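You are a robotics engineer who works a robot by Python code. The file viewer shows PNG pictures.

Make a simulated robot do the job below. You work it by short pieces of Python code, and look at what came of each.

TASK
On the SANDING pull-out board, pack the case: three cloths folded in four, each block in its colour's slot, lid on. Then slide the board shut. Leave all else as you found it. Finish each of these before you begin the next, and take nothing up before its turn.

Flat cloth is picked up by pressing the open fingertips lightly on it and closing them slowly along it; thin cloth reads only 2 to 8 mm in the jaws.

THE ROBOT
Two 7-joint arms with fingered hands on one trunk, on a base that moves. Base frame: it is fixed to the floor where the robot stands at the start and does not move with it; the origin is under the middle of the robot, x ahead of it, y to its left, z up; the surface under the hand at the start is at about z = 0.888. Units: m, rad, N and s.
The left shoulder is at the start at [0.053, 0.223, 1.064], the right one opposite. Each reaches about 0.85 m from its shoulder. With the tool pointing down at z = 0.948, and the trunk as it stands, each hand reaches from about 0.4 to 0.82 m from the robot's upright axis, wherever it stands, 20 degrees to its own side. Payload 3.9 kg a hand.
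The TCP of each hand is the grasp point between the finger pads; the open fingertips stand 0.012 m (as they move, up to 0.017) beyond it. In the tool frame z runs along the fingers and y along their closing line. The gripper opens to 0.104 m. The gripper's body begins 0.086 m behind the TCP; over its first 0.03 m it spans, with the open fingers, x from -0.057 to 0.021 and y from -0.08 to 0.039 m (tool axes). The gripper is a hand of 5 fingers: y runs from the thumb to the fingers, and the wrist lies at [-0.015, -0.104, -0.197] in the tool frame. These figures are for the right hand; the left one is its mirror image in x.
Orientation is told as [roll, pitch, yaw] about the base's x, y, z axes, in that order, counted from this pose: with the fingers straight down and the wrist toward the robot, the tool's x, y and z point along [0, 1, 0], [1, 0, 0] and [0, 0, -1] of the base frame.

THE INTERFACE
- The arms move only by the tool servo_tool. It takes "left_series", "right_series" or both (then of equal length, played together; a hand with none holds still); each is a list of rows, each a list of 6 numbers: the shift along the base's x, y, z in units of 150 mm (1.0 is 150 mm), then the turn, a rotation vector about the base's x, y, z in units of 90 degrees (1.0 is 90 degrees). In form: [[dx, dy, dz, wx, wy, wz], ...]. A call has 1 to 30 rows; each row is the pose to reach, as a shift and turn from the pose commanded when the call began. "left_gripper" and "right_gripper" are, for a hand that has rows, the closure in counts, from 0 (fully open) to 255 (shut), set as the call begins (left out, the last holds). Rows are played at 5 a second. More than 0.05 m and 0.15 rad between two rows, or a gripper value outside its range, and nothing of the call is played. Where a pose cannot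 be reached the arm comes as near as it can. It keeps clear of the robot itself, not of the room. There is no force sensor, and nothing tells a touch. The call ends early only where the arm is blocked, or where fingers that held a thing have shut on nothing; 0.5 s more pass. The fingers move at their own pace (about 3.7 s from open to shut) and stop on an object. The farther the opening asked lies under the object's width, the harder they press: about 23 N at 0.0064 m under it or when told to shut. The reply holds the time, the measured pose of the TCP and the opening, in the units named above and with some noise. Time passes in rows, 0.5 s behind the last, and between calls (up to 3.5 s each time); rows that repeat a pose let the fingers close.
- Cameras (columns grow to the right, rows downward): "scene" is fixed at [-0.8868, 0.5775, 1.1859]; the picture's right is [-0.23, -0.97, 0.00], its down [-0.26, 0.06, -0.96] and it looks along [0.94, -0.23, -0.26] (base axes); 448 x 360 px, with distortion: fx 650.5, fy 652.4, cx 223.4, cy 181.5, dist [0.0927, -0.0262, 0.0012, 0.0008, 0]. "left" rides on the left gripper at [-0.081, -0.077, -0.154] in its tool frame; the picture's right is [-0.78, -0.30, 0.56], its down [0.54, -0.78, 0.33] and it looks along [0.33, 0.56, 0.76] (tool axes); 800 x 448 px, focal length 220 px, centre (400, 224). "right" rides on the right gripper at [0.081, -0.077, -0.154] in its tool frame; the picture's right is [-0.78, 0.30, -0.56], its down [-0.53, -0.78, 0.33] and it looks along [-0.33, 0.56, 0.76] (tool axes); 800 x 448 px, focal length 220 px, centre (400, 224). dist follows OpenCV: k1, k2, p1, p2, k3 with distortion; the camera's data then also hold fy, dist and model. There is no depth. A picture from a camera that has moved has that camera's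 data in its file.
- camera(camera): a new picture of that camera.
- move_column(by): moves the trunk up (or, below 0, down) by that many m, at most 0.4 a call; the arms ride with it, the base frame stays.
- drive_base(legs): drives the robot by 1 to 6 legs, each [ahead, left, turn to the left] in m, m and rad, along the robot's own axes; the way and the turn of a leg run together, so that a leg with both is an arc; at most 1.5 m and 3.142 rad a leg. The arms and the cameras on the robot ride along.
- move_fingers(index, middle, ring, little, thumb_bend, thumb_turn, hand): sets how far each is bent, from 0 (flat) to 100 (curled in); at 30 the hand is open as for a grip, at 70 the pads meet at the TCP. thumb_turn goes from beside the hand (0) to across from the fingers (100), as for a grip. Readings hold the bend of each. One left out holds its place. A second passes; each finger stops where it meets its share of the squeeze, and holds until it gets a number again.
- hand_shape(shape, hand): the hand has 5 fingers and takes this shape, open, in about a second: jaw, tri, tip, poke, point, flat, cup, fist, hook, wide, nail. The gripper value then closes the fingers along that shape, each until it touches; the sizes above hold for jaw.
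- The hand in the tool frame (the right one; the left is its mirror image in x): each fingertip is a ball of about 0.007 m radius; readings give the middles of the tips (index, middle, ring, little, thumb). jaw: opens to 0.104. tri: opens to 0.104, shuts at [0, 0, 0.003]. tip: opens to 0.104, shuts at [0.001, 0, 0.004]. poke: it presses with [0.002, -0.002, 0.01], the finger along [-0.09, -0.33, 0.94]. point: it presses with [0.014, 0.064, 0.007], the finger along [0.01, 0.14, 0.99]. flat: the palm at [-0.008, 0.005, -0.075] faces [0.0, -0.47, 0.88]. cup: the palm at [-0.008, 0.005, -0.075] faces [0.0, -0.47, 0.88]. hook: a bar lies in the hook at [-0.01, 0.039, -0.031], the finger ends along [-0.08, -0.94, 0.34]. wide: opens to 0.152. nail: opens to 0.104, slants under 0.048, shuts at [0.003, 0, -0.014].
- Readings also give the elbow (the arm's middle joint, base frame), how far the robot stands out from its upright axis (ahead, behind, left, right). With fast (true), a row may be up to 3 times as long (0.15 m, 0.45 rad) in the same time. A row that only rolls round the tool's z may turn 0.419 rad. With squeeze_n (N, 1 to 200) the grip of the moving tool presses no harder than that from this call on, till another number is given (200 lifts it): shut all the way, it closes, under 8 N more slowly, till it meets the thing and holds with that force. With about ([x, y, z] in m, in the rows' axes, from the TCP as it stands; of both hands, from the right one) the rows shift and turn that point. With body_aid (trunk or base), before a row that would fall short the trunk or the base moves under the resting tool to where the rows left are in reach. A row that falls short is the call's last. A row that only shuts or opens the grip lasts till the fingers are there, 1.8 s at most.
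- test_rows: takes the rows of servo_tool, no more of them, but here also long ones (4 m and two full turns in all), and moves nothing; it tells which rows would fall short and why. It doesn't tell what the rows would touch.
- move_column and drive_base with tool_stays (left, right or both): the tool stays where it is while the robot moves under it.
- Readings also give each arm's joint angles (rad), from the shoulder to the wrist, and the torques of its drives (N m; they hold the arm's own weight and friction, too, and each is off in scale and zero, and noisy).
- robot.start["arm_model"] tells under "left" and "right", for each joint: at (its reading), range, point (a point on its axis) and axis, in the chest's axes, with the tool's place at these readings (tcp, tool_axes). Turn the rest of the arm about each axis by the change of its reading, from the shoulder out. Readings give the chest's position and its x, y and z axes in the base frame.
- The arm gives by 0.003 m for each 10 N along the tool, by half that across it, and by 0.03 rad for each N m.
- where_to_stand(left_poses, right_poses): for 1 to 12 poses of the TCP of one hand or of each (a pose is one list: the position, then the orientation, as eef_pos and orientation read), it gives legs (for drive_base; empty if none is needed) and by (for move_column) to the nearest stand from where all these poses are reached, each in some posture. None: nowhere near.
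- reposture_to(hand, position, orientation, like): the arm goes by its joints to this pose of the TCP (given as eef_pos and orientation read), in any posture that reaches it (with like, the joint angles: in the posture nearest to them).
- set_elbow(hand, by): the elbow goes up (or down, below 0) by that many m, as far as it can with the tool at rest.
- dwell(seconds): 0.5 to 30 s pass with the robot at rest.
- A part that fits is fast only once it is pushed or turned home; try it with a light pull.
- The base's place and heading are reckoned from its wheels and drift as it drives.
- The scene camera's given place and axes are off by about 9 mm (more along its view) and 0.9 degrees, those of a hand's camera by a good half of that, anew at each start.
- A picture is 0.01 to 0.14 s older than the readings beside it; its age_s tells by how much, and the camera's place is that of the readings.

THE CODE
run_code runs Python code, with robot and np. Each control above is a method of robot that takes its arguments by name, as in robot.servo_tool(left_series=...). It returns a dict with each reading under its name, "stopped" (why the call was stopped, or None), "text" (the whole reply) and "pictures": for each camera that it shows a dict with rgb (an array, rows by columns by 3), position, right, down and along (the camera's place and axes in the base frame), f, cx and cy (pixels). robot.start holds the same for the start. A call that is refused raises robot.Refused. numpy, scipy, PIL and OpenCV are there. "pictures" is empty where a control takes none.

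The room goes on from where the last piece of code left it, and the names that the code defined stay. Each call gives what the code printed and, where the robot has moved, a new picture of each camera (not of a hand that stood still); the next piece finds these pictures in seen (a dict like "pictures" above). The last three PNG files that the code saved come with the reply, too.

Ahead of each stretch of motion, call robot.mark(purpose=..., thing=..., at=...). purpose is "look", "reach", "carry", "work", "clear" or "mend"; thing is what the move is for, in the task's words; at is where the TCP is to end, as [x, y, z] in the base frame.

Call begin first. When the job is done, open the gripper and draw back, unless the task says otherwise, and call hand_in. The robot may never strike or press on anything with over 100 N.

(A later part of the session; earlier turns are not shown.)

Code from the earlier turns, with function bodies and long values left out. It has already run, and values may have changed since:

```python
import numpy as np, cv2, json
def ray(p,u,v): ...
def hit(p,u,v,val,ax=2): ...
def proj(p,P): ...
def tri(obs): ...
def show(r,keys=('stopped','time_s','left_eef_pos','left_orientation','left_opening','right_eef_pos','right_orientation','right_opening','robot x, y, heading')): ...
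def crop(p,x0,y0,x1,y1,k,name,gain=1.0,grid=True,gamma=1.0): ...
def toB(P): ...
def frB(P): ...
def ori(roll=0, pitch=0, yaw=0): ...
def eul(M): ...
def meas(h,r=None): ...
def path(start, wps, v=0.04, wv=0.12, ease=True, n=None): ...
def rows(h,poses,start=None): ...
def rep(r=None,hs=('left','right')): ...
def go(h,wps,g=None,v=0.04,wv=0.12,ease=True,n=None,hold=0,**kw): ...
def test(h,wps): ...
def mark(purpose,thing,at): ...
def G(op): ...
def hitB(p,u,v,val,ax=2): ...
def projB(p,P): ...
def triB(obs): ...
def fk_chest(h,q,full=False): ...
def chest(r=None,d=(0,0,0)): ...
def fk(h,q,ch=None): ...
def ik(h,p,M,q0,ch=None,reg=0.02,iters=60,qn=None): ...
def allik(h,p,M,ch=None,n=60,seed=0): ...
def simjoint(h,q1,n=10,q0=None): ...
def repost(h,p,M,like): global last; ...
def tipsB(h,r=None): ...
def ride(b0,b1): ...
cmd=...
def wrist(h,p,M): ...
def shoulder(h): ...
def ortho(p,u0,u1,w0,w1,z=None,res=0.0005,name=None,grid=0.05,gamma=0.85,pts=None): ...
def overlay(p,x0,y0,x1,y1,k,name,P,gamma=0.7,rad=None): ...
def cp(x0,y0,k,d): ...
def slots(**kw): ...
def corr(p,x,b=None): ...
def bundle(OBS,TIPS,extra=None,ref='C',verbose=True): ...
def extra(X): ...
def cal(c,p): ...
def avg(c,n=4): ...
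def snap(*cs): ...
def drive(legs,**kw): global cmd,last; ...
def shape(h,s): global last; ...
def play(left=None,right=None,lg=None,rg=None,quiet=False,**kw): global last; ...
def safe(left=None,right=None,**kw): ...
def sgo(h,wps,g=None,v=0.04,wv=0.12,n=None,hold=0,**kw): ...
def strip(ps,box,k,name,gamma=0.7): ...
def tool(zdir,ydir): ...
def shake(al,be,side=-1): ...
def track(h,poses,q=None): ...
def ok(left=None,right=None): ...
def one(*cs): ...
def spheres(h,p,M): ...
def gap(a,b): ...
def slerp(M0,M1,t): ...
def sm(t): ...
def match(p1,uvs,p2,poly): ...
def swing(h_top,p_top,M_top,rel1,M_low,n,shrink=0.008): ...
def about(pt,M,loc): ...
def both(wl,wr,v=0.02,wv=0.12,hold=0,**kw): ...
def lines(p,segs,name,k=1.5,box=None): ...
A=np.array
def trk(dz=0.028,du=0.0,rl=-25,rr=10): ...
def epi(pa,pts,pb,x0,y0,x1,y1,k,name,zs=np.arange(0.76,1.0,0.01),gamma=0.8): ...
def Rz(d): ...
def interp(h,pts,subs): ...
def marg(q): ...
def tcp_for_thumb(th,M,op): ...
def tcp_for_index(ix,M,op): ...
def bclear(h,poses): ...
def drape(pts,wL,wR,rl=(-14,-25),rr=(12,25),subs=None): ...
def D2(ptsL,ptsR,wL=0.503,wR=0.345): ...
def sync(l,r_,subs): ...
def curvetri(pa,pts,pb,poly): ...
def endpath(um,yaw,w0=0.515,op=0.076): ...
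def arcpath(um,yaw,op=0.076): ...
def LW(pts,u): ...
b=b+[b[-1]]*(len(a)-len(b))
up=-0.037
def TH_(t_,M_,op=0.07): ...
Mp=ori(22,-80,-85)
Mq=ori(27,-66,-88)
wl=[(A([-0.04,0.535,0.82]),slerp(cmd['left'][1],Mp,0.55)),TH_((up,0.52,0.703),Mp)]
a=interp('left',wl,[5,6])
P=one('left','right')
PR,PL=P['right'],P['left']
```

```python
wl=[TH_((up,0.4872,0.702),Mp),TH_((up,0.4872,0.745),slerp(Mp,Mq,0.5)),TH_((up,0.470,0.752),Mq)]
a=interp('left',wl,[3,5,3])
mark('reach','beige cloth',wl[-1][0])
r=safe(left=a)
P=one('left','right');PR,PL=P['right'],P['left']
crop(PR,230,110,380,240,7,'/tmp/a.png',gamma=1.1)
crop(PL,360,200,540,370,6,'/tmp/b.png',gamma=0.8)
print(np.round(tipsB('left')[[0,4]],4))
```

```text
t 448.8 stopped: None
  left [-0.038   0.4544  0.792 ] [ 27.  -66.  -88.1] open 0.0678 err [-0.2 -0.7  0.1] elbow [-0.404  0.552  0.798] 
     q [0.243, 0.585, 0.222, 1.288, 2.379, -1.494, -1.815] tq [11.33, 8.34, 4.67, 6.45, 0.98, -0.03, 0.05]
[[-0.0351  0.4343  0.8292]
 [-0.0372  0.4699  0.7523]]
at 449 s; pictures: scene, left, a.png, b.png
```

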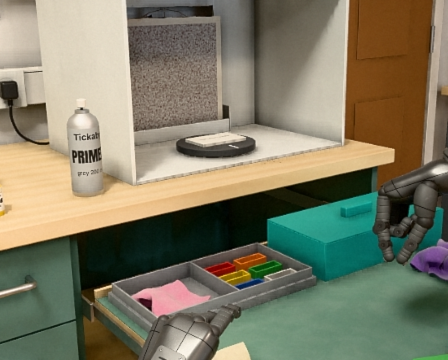

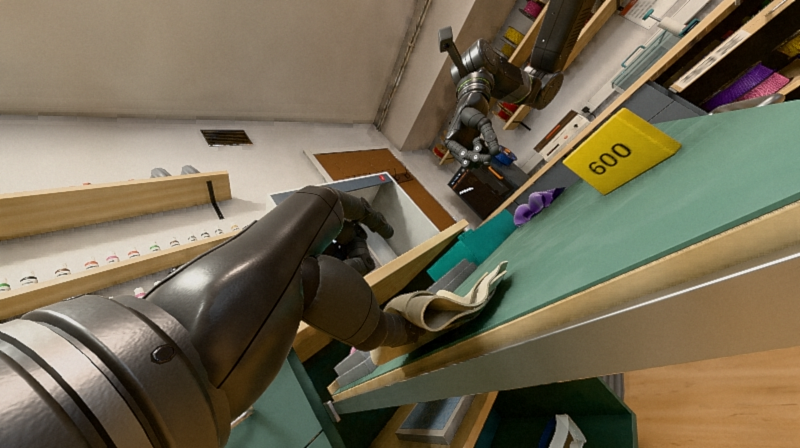

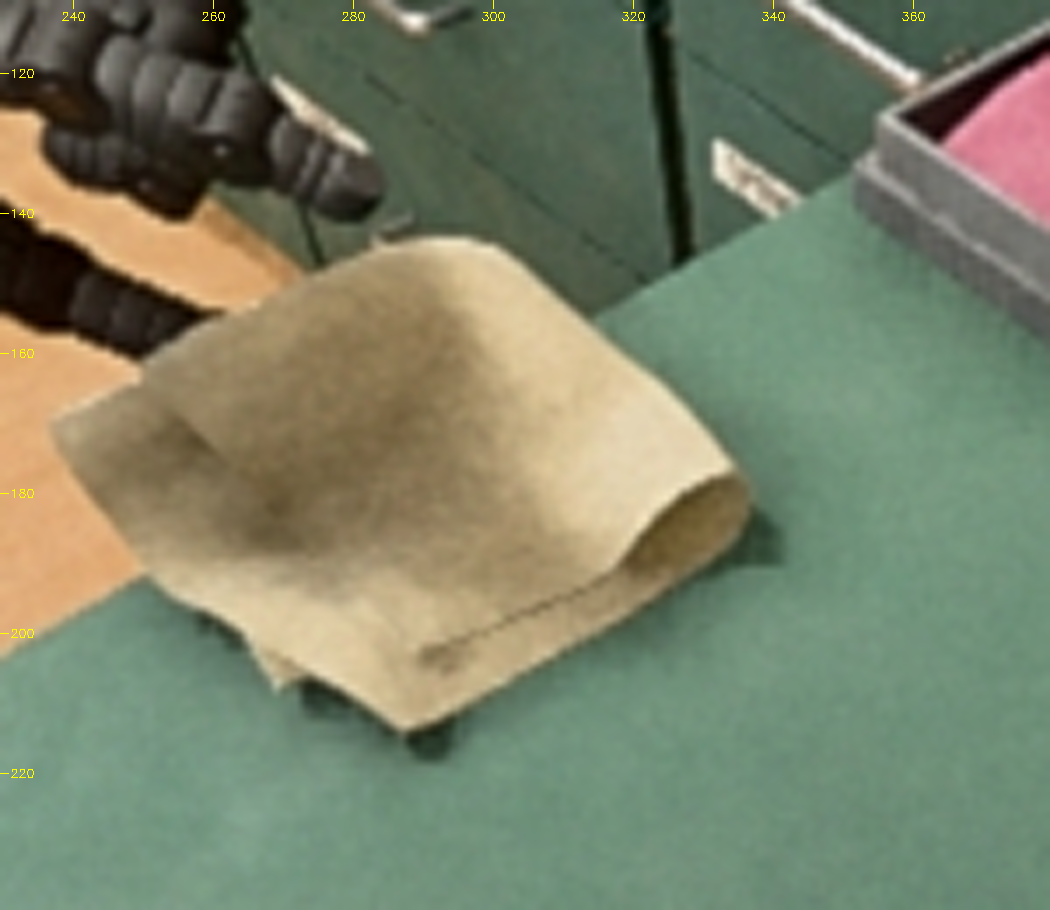

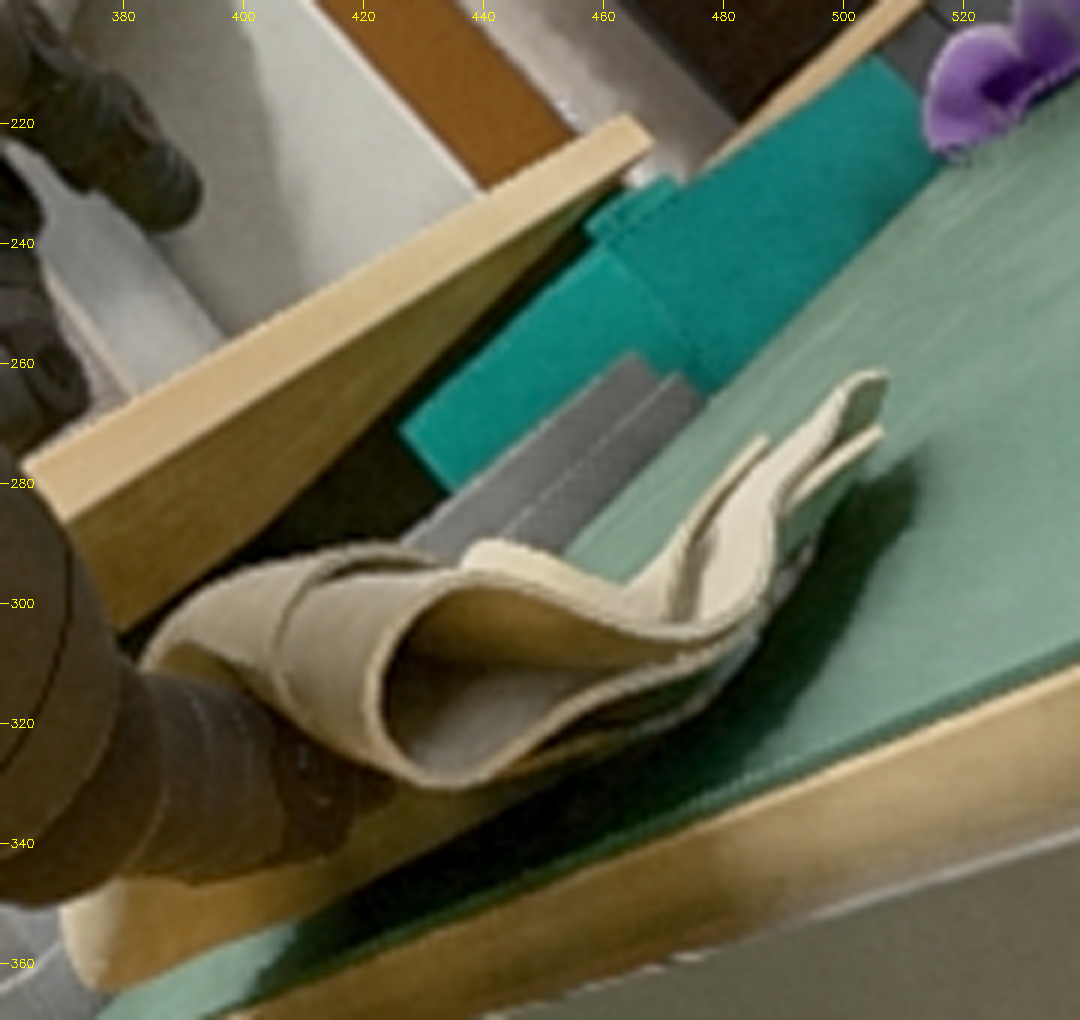

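```python
thp=A([up,0.467,0.752])
a=[(tcp_for_thumb(thp,Mq,max(0.001,0.069-0.0058*(i+1))),Mq) for i in range(13)]
mark('reach','beige cloth',a[-1][0])
r=safe(left=a+[a[-1]]*2,lg=255,squeeze_n=15)
t_=tipsB('left');print('tipgap',np.linalg.norm(t_[0]-t_[4]),np.round(t_[[0,4]],4))
P=one('left','right');PR,PL=P['right'],P['left']
crop(PR,230,110,380,240,7,'/tmp/a.png',gamma=1.1)
crop(PL,350,180,530,350,6,'/tmp/b.png',gamma=0.8)
```

```text
t 452.5 stopped: None
  left [-0.0388  0.4653  0.7601] [ 27.1 -66.1 -88.1] open 0.0 err [-0.4 -0.9 -0.3] elbow [-0.395  0.551  0.799] 
     q [0.276, 0.583, 0.19, 1.141, 2.381, -1.571, -1.908] tq [12.3, 8.43, 4.65, 6.87, 1.03, -0.11, 0.01]
tipgap 0.015575300960174121 [[-0.0388  0.4593  0.763 ]
 [-0.0376  0.466   0.749 ]]
at 453 s; pictures: scene, left, a.png, b.png
```

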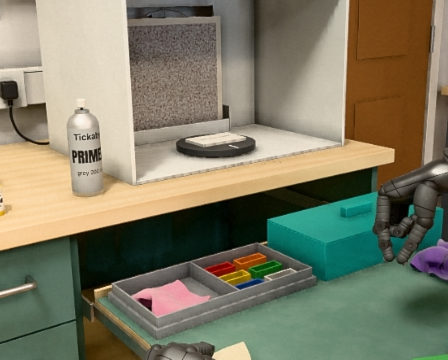

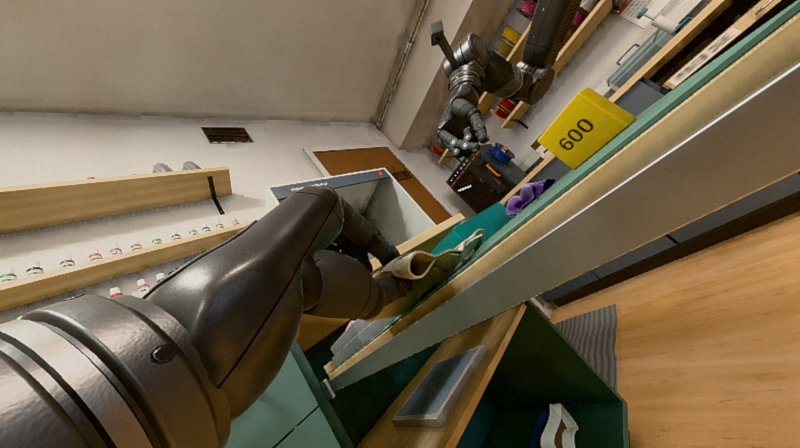

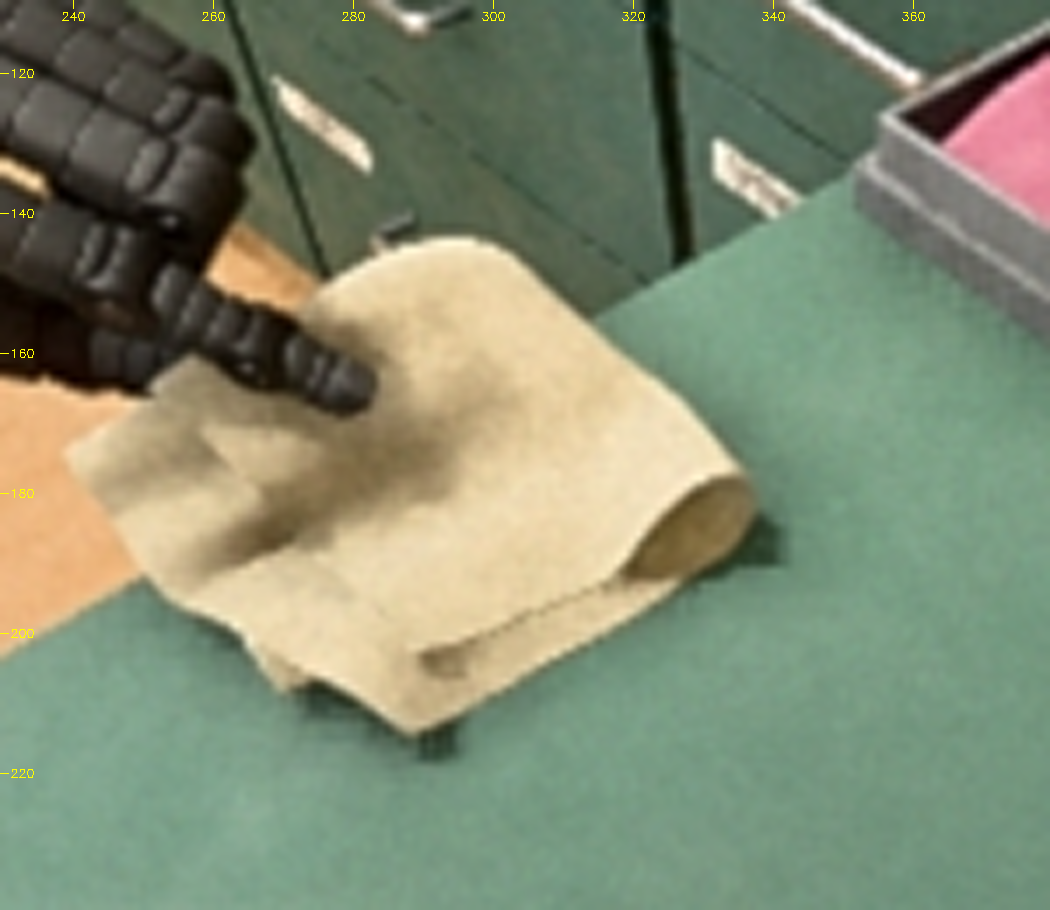

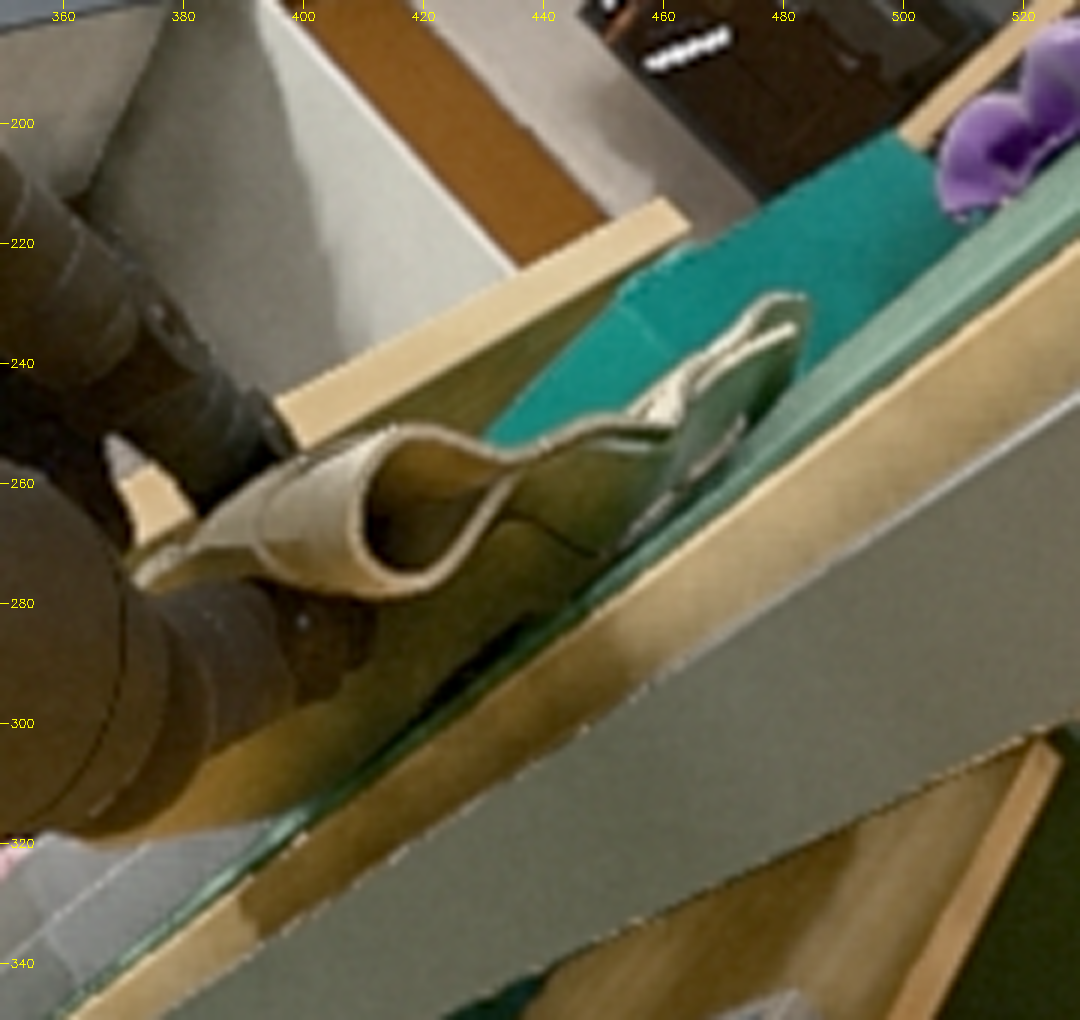

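```python
Mc=ori(30,-30,-88)
wl=[(A([-0.037,0.478,0.79]),ori(28,-55,-88)),(A([-0.02,0.475,0.85]),ori(30,-38,-88)),(A([0.08,0.42,0.875]),Mc),(A([0.192,0.352,0.872]),Mc)]
a=path(cmd['left'],wl,0.02,0.1);print(len(a),ok(left=a)[:200],min(gap(x,cmd['right']) for x in a))
mark('carry','beige cloth',[0.195,0.402,0.775])
r=safe(left=a)
P=one('left','right','scene');PR,PL,PS=P['right'],P['left'],P['scene']
crop(PR,350,40,500,190,7,'/tmp/a.png',gamma=1.0)
crop(PL,350,200,530,400,5,'/tmp/b.png',gamma=0.8)
crop(PS,100,190,280,345,6,'/tmp/c.png',gamma=0.9)
```

```text
19 OK 0.2156777877199159
t 457.0 stopped: None
  left [0.1917 0.3506 0.872 ] [ 30.1 -30.3 -88.1] open 0.0 err [-0.3 -1.4  0. ] elbow [-0.199  0.515  0.913] 
     q [1.107, 0.489, -0.367, 0.962, 1.74, -1.227, -1.637] tq [26.07, 3.12, 5.34, 7.25, 0.9, 0.37, 0.04]
at 457 s; pictures: scene, left, a.png, b.png, c.png
```

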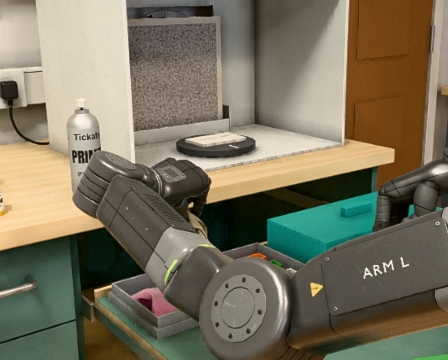

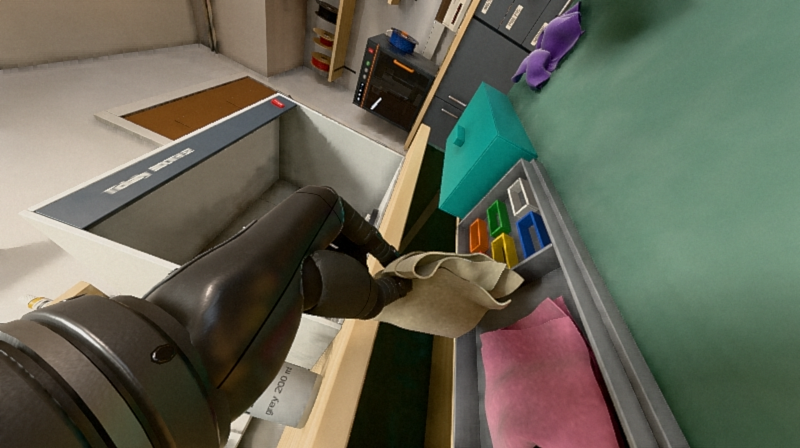

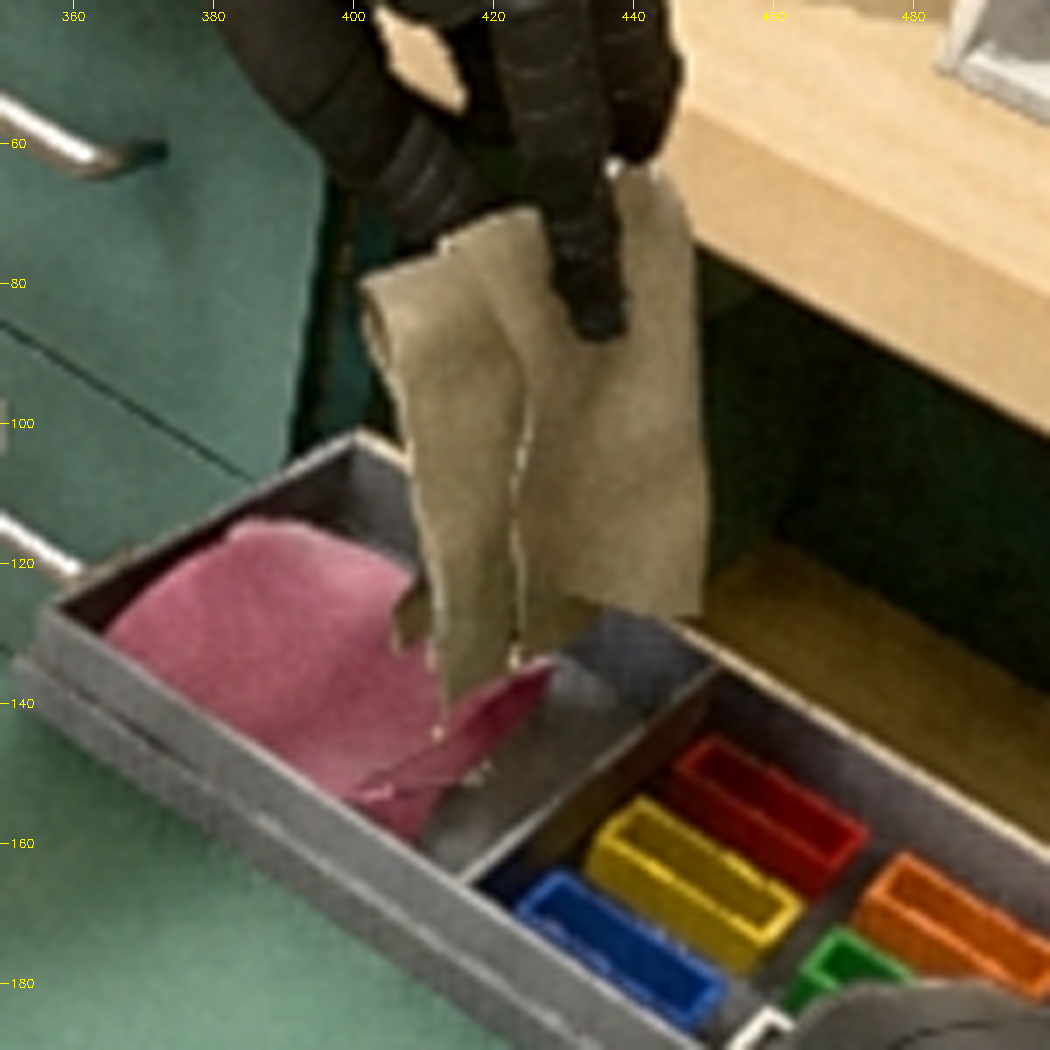

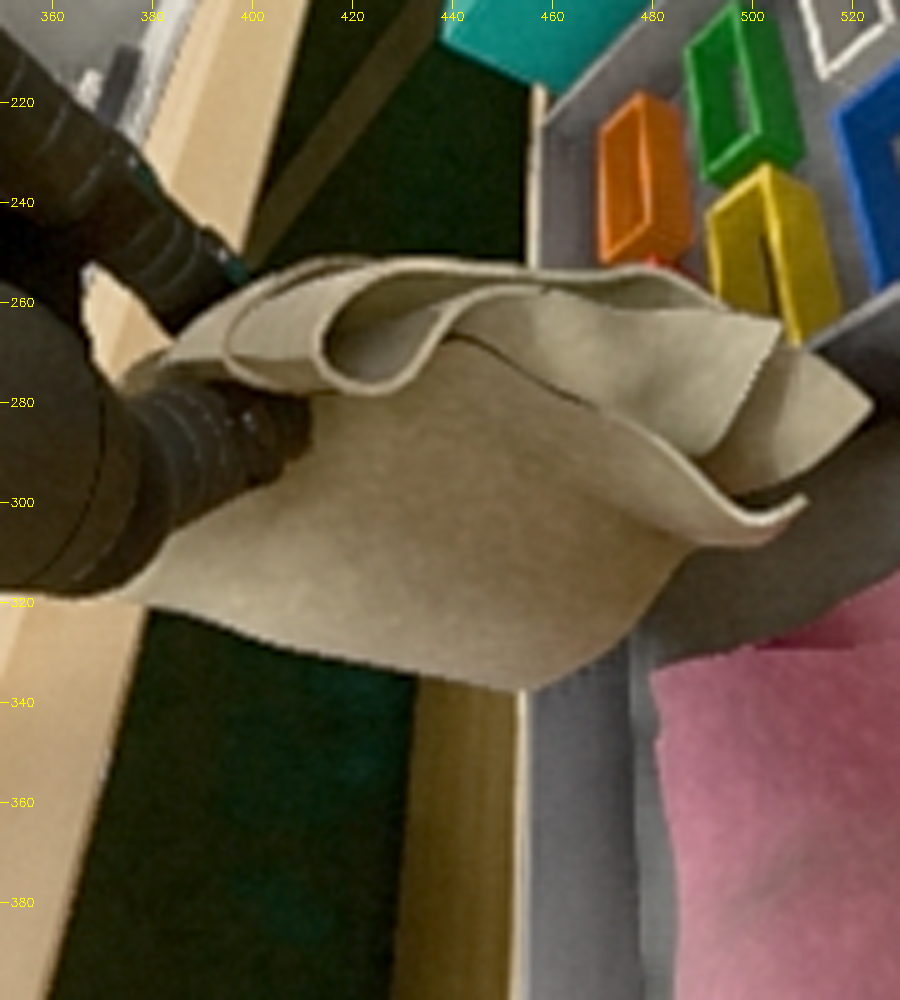

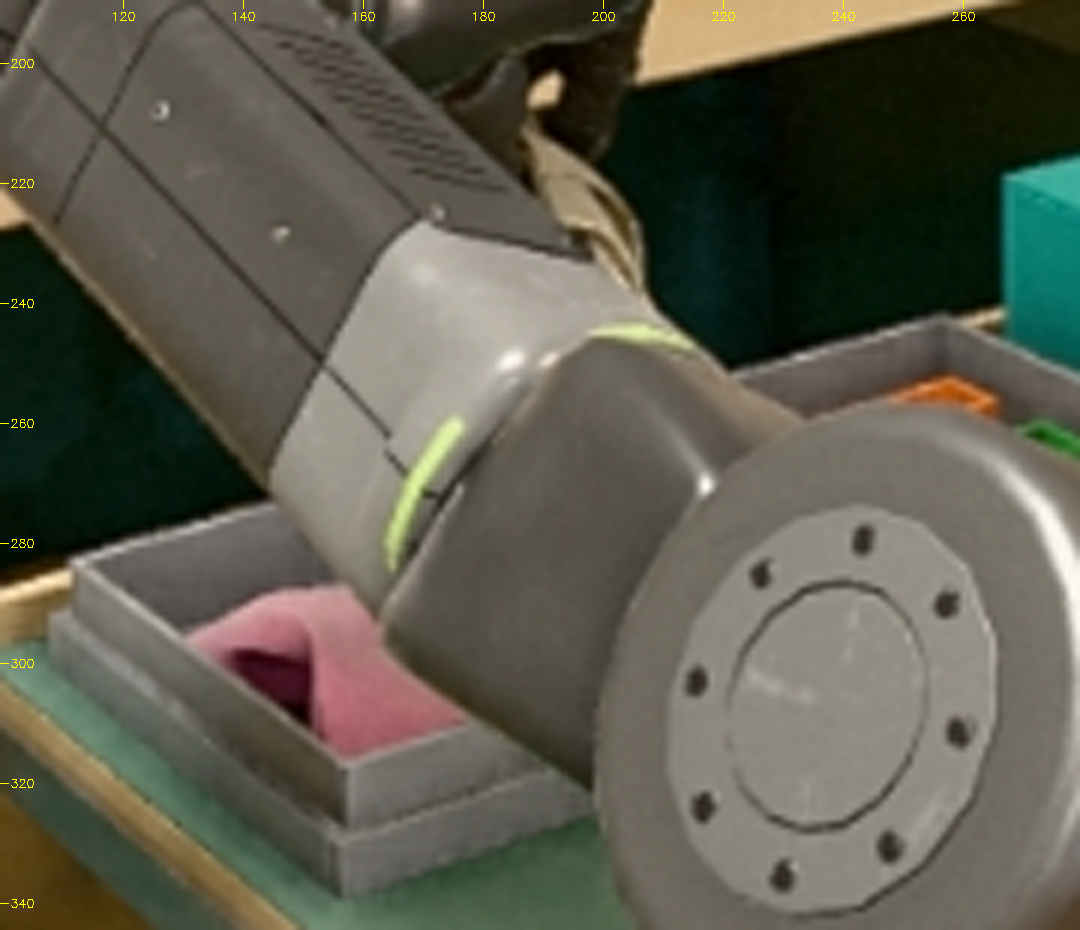

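```python
for a_,b_ in [((412,144.5),(524,281)),((406,132),(510,299)),((411,134),(505,264)),((402,81),(419,272))]:
    print(triB([(PR,*a_),(PL,*b_)]))
print([np.round(hitB(PR,449,127,w_,1),3) for w_ in(0.32,0.33,0.34)],[np.round(hitB(PL,455,337,w_,1),3) for w_ in(0.33,0.34,0.35)])
ortho(PL,0.11,0.30,0.28,0.47,z=0.745,res=0.0003,name='/tmp/c.png',grid=0.02)
```

```text
(array([0.1538, 0.3361, 0.7782]), array([1.2, 3. ]))
(array([0.1575, 0.356 , 0.7918]), array([1. , 2.5]))
(array([0.1436, 0.3378, 0.805 ]), array([0.9, 2. ]))
(array([0.1453, 0.375 , 0.8734]), array([1.6, 3.5]))
[array([0.275, 0.32 , 0.773]), array([0.306, 0.33 , 0.753]), array([0.338, 0.34 , 0.734])] [array([0.312, 0.33 , 0.738]), array([0.29 , 0.34 , 0.752]), array([0.267, 0.35 , 0.767])]
at 457 s; pictures: c.png
```

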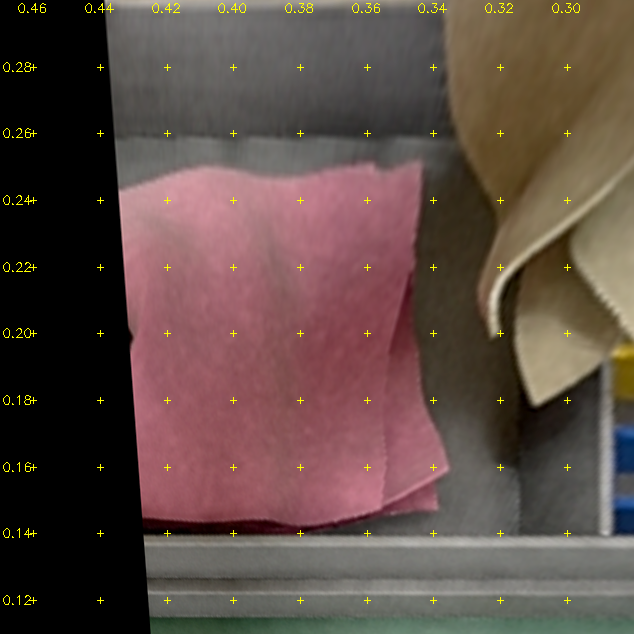

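```python
Ml=ori(30,-35,-88)
wl=[(A([0.196,0.340,0.85]),Mc),(A([0.196,0.342,0.832]),Mc),(A([0.196,0.363,0.82]),Mc),(A([0.196,0.392,0.80]),Ml),(A([0.196,0.411,0.774]),Ml)]
a=interp('left',wl,[3,2,2,3,4])
C,R_=spheres('left',*a[-1]);print(np.round(C[:5],3),np.round(C[:5,2]-R_[:5],3))
r=safe(left=a)
P=one('left','right','scene');PR,PL,PS=P['right'],P['left'],P['scene']
crop(PR,340,60,480,190,7,'/tmp/a.png',gamma=1.0)
crop(PL,350,150,560,380,4,'/tmp/b.png',gamma=0.8)
```

```text
[[0.193 0.413 0.778]
 [0.178 0.411 0.81 ]
 [0.177 0.448 0.784]
 [0.173 0.433 0.841]
 [0.156 0.48  0.804]] [0.764 0.792 0.768 0.806 0.782]
t 461.1 stopped: None
  left [0.1963 0.4106 0.7745] [ 30.  -34.9 -87.9] open 0.0 err [ 0.3 -0.4  0.5] elbow [-0.172  0.492  0.943] 
     q [1.239, 0.408, -0.274, 0.257, 1.813, -1.401, -2.183] tq [27.26, 2.64, 2.92, 7.54, 1.04, -0.07, 0.08]
at 461 s; pictures: scene, left, a.png, b.png
```

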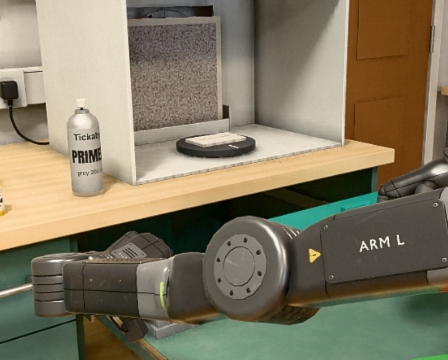

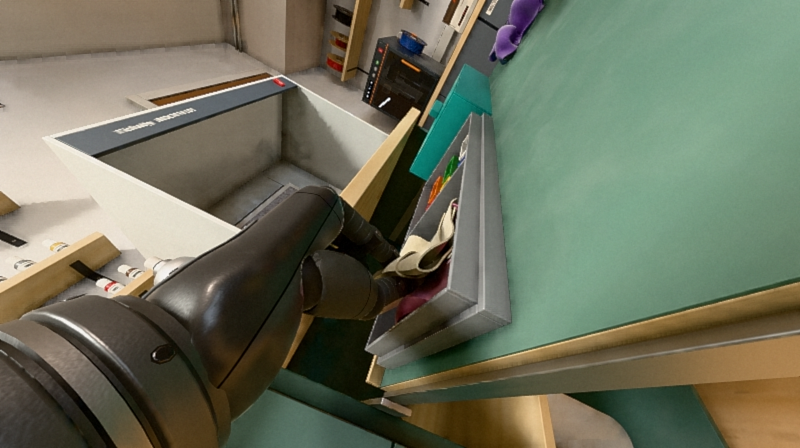

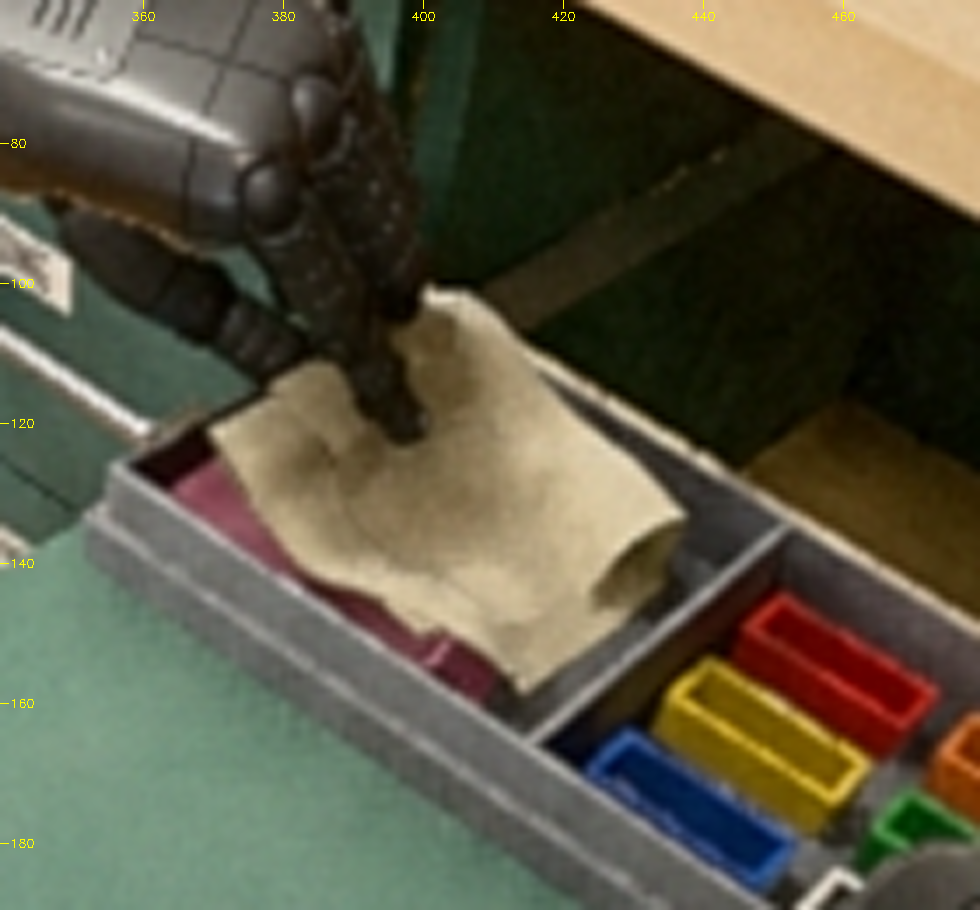

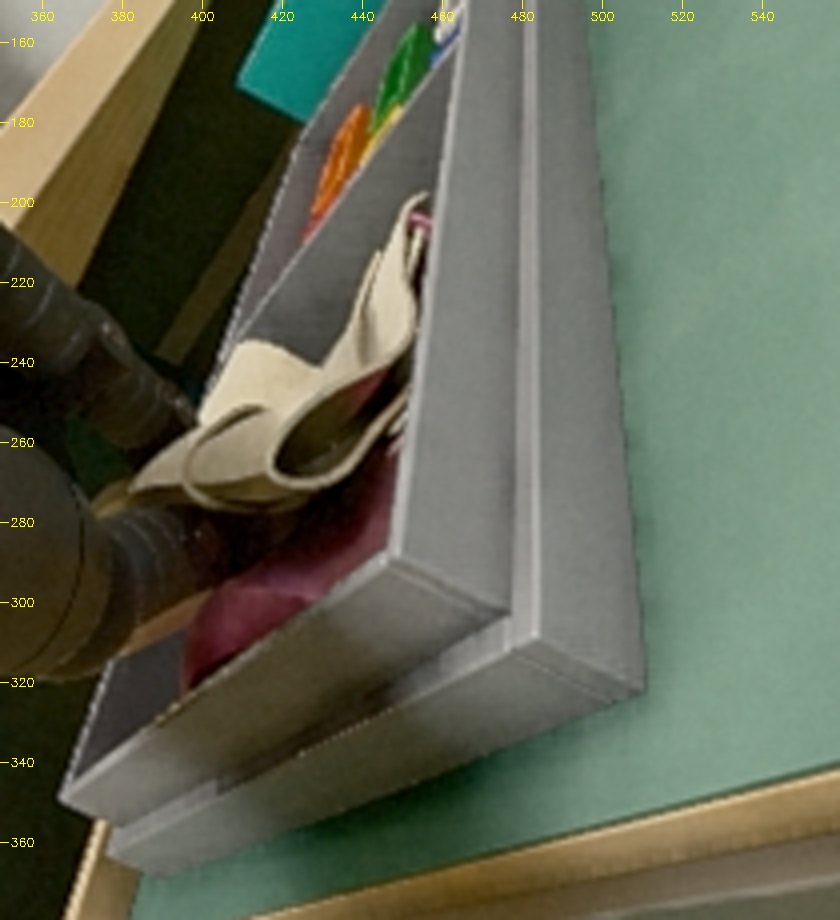

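```python
t0=tipsB('left')[4];print(t0)
wl=[(tcp_for_thumb(t0+A([0,0.002,0.001]),Ml,0.012),Ml),(tcp_for_thumb(t0+A([-0.003,0.012,0.003]),Ml,0.02),Ml),(tcp_for_thumb(t0+A([-0.012,0.034,0.010]),Ml,0.02),Ml),(tcp_for_thumb(t0+A([-0.03,0.055,0.025]),Ml,0.02),Ml),(A([0.08,0.47,0.87]),ori(15,-25,-70))]
a=interp('left',wl,[3,2,2,2,5]);print(ok(left=a)[:200])
mark('clear','beige cloth',wl[-1][0])
r=safe(left=a,lg=G(0.02))
P=one('left','right','scene');PR,PL,PS=P['right'],P['left'],P['scene']
crop(PR,340,80,460,190,8,'/tmp/a.png',gamma=1.0)
ortho(PL,0.11,0.30,0.28,0.48,z=0.758,res=0.0003,name='/tmp/c.png',grid=0.02)
```

```text
[0.198  0.4168 0.766 ]
OK
t 464.6 stopped: None
  left [0.0793 0.4691 0.8705] [ 15.1 -25.  -70. ] open 0.0232 err [-0.7 -0.9  0.5] elbow [-0.305  0.617  0.909] 
     q [0.796, 0.883, -0.246, 1.417, 1.799, -1.23, -1.204] tq [19.79, 6.84, 7.51, 4.79, 0.85, 0.38, -0.07]
at 465 s; pictures: scene, left, a.png, c.png
```

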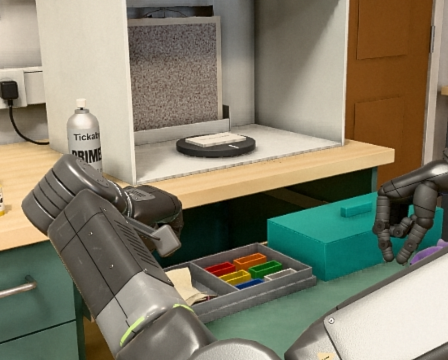

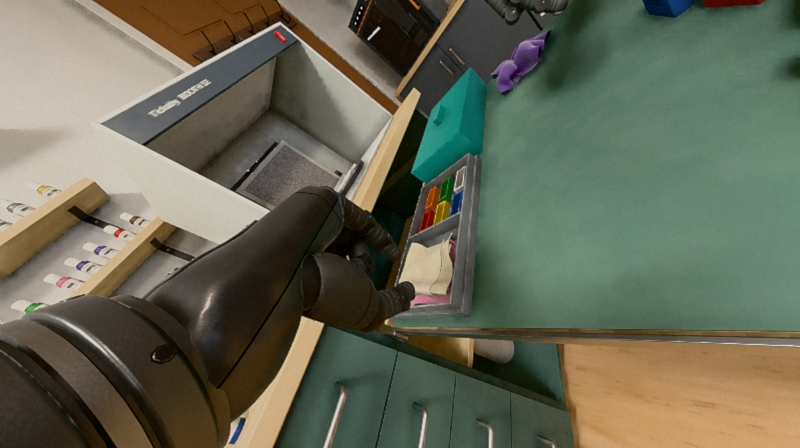

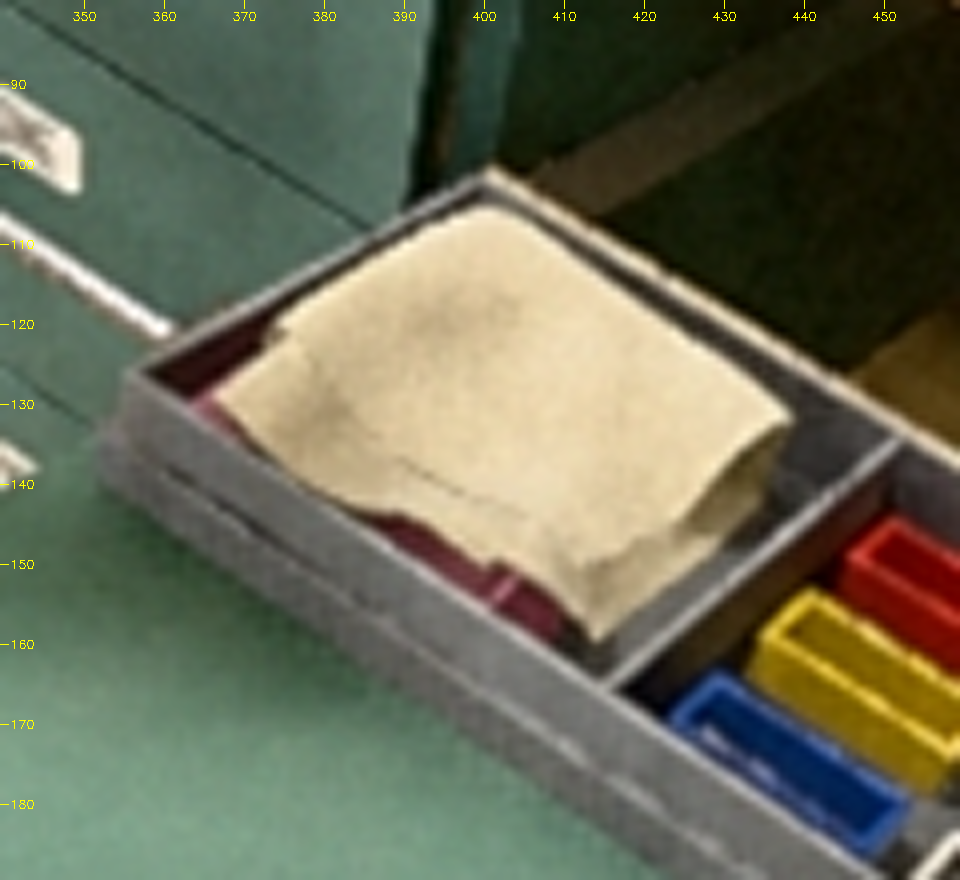

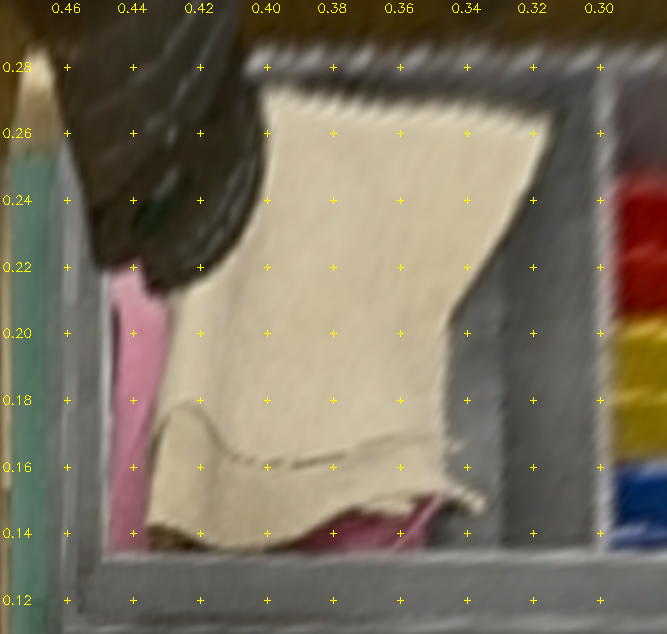

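```python
wr=[(A([-0.075,0.04,0.87]),ori(5,0,-15))]
b=path(cmd['right'],wr,0.025,0.1)
wl=[(A([-0.06,0.45,0.90]),ori(-35,0,-30))]
a=path(cmd['left'],wl,n=len(b));print(len(b),ok(left=a,right=b)[:200])
mark('reach','purple cloth',wr[-1][0])
r=safe(left=a,right=b,rg=G(0.03))
P=one('left','right','scene');PR,PL,PS=P['right'],P['left'],P['scene'];PR1=PR
print(projB(PR,A([0.03,-0.08,0.74])),projB(PL,A([0.03,-0.08,0.74])))
```

```text
9 OK
t 467.5 stopped: None
  left [-0.0596  0.4487  0.8996] [-34.8  -0.1 -29.9] open 0.0232 err [ 0.4 -1.3 -0.4] elbow [-0.374  0.673  0.972] 
     q [0.658, 1.218, -0.286, 1.758, 1.953, -1.295, -0.016] tq [13.6, 9.49, 8.95, 1.89, 0.69, 0.37, -0.12]
  right [-0.0741  0.0408  0.8703] [  5.1   0.  -15. ] open 0.0292 err [0.9 0.8 0.3] elbow [-0.184 -0.265  1.03 ] 
     q [1.574, 0.663, -1.419, 2.316, 0.874, -1.796, 1.812] tq [9.98, 0.24, 3.69, 0.67, -0.75, -0.11, -0.13]
[[429.1692 239.1735]] [[514.85   132.3087]]
at 468 s; pictures: scene, right, left
```

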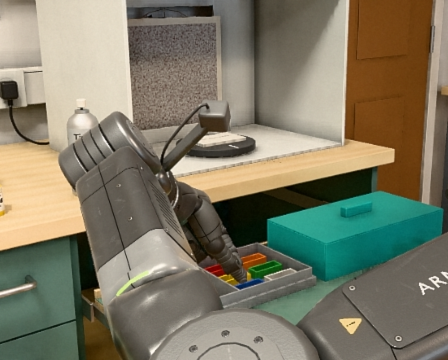

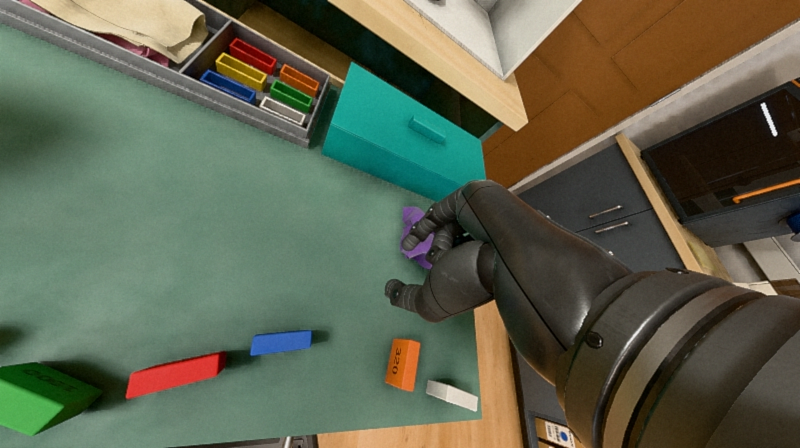

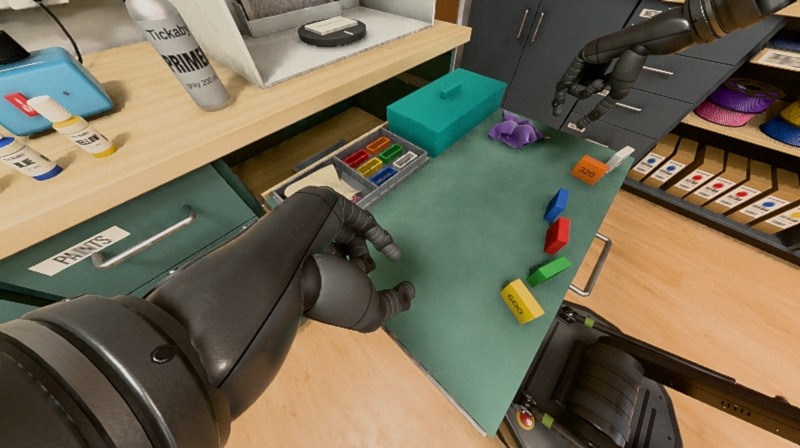

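```python
wr=[(A([-0.065,-0.135,0.83]),ori(5,0,-5))]
b=path(cmd['right'],wr,0.025,0.1);print(len(b),ok(right=b)[:200])
mark('reach','purple cloth',wr[-1][0])
r=safe(right=b)
P=one('left','right','scene');PR,PL,PS=P['right'],P['left'],P['scene'];PR2=PR
crop(PR,220,100,460,300,5,'/tmp/a.png',gamma=0.75)
crop(PL,480,105,560,155,13,'/tmp/b.png',gamma=0.75)
```

```text
9 OK
t 470.4 stopped: None
  right [-0.0645 -0.1345  0.83  ] [ 5.   0.2 -5. ] open 0.0292 err [0.5 0.5 0. ] elbow [-0.362 -0.394  1.046] 
     q [1.47, 1.34, -1.456, 2.3, 0.887, -1.152, 1.211] tq [6.3, 1.53, 4.02, 1.4, -0.71, 0.21, -0.1]
at 470 s; pictures: scene, right, a.png, b.png
```

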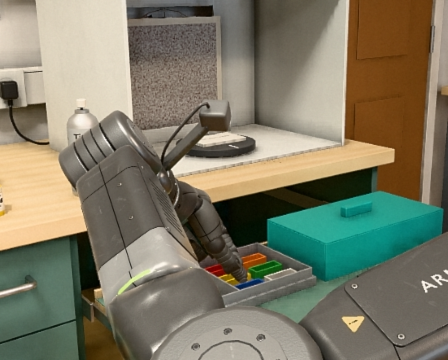

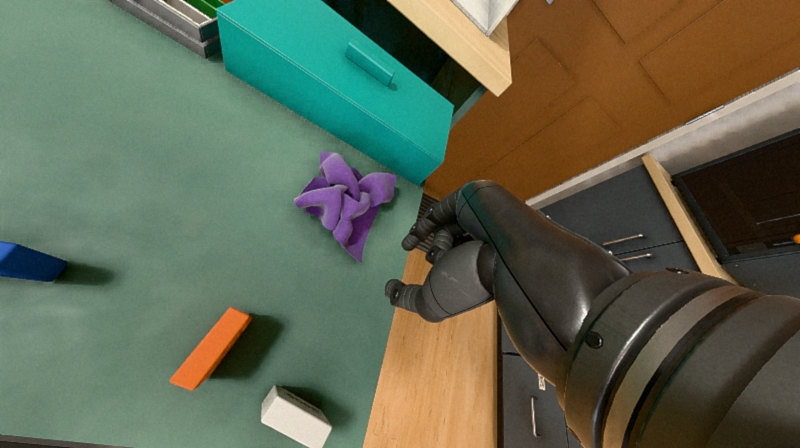

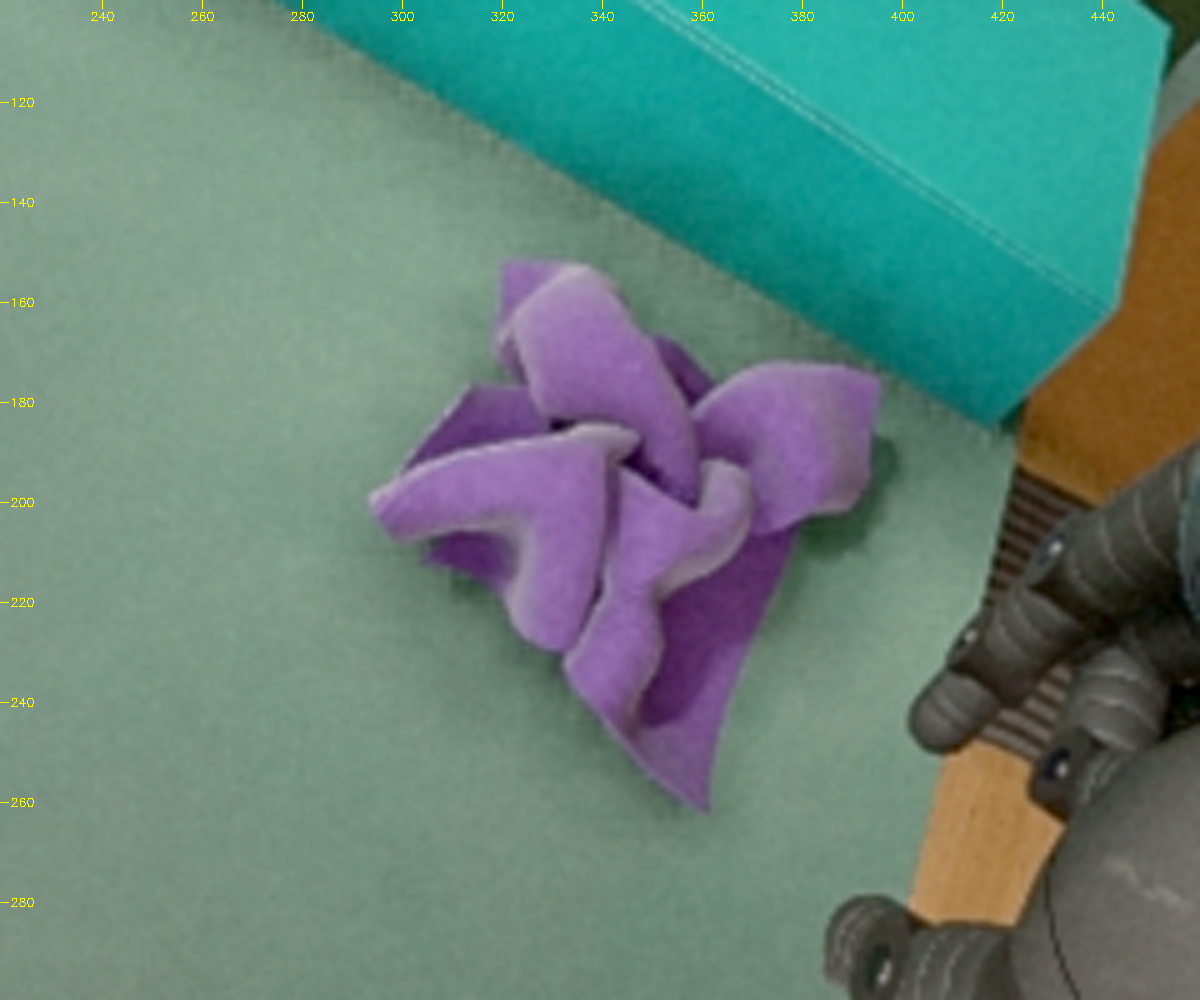

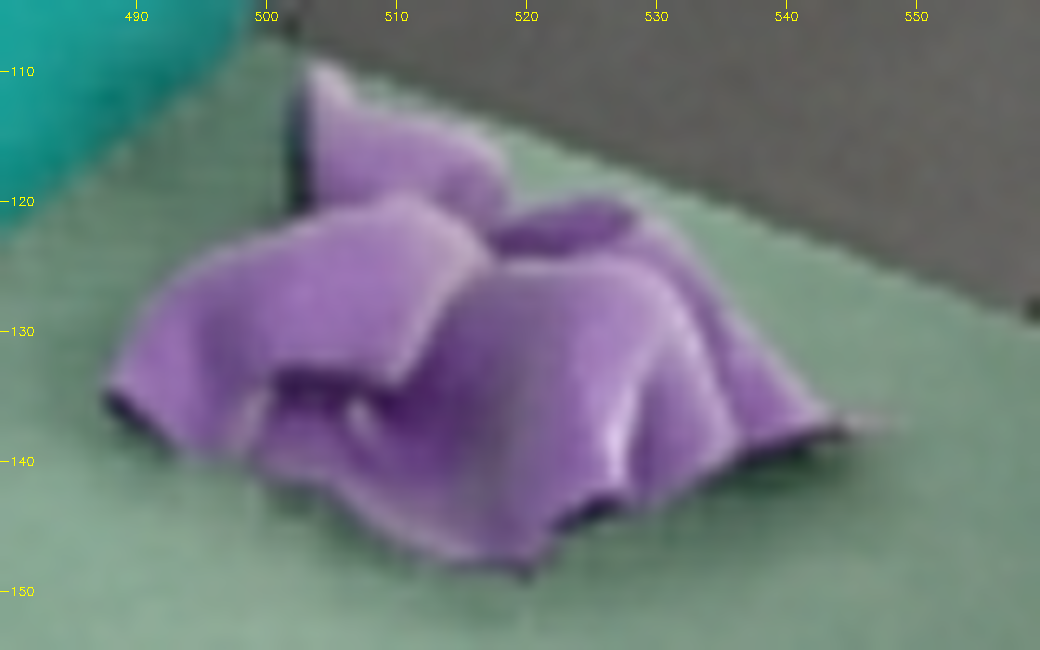

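```python
for nm,a_,b_ in [('nearR',(361.5,262),(548,137)),('farR',(395,175),(504,109)),('farL',(320,152),(488,135)),('nearL',(305,212),(520,149))]:
    print(nm,triB([(PR,*a_),(PL,*b_)]))
crop(PR,345,155,410,220,15,'/tmp/a.png',gamma=0.7)
crop(PR,320,205,385,270,15,'/tmp/b.png',gamma=0.7)
epi(PR,[(395,175),(393,195),(388,202),(380,172),(368,174),(379,205),(361.5,262),(347,246)],PL,480,100,560,155,13,'/tmp/c.png',zs=np.arange(0.735,0.80,0.01),gamma=0.75)
```

```text
nearR (array([-0.0412, -0.1235,  0.7356]), array([1. , 0.5]))
farR (array([ 0.0907, -0.121 ,  0.7622]), array([0.6, 0.4]))
farL (array([ 0.0726, -0.0172,  0.7442]), array([0.1, 0.1]))
nearL (array([-0.0095, -0.0372,  0.731 ]), array([0.8, 0.4]))
at 470 s; pictures: a.png, b.png, c.png
```

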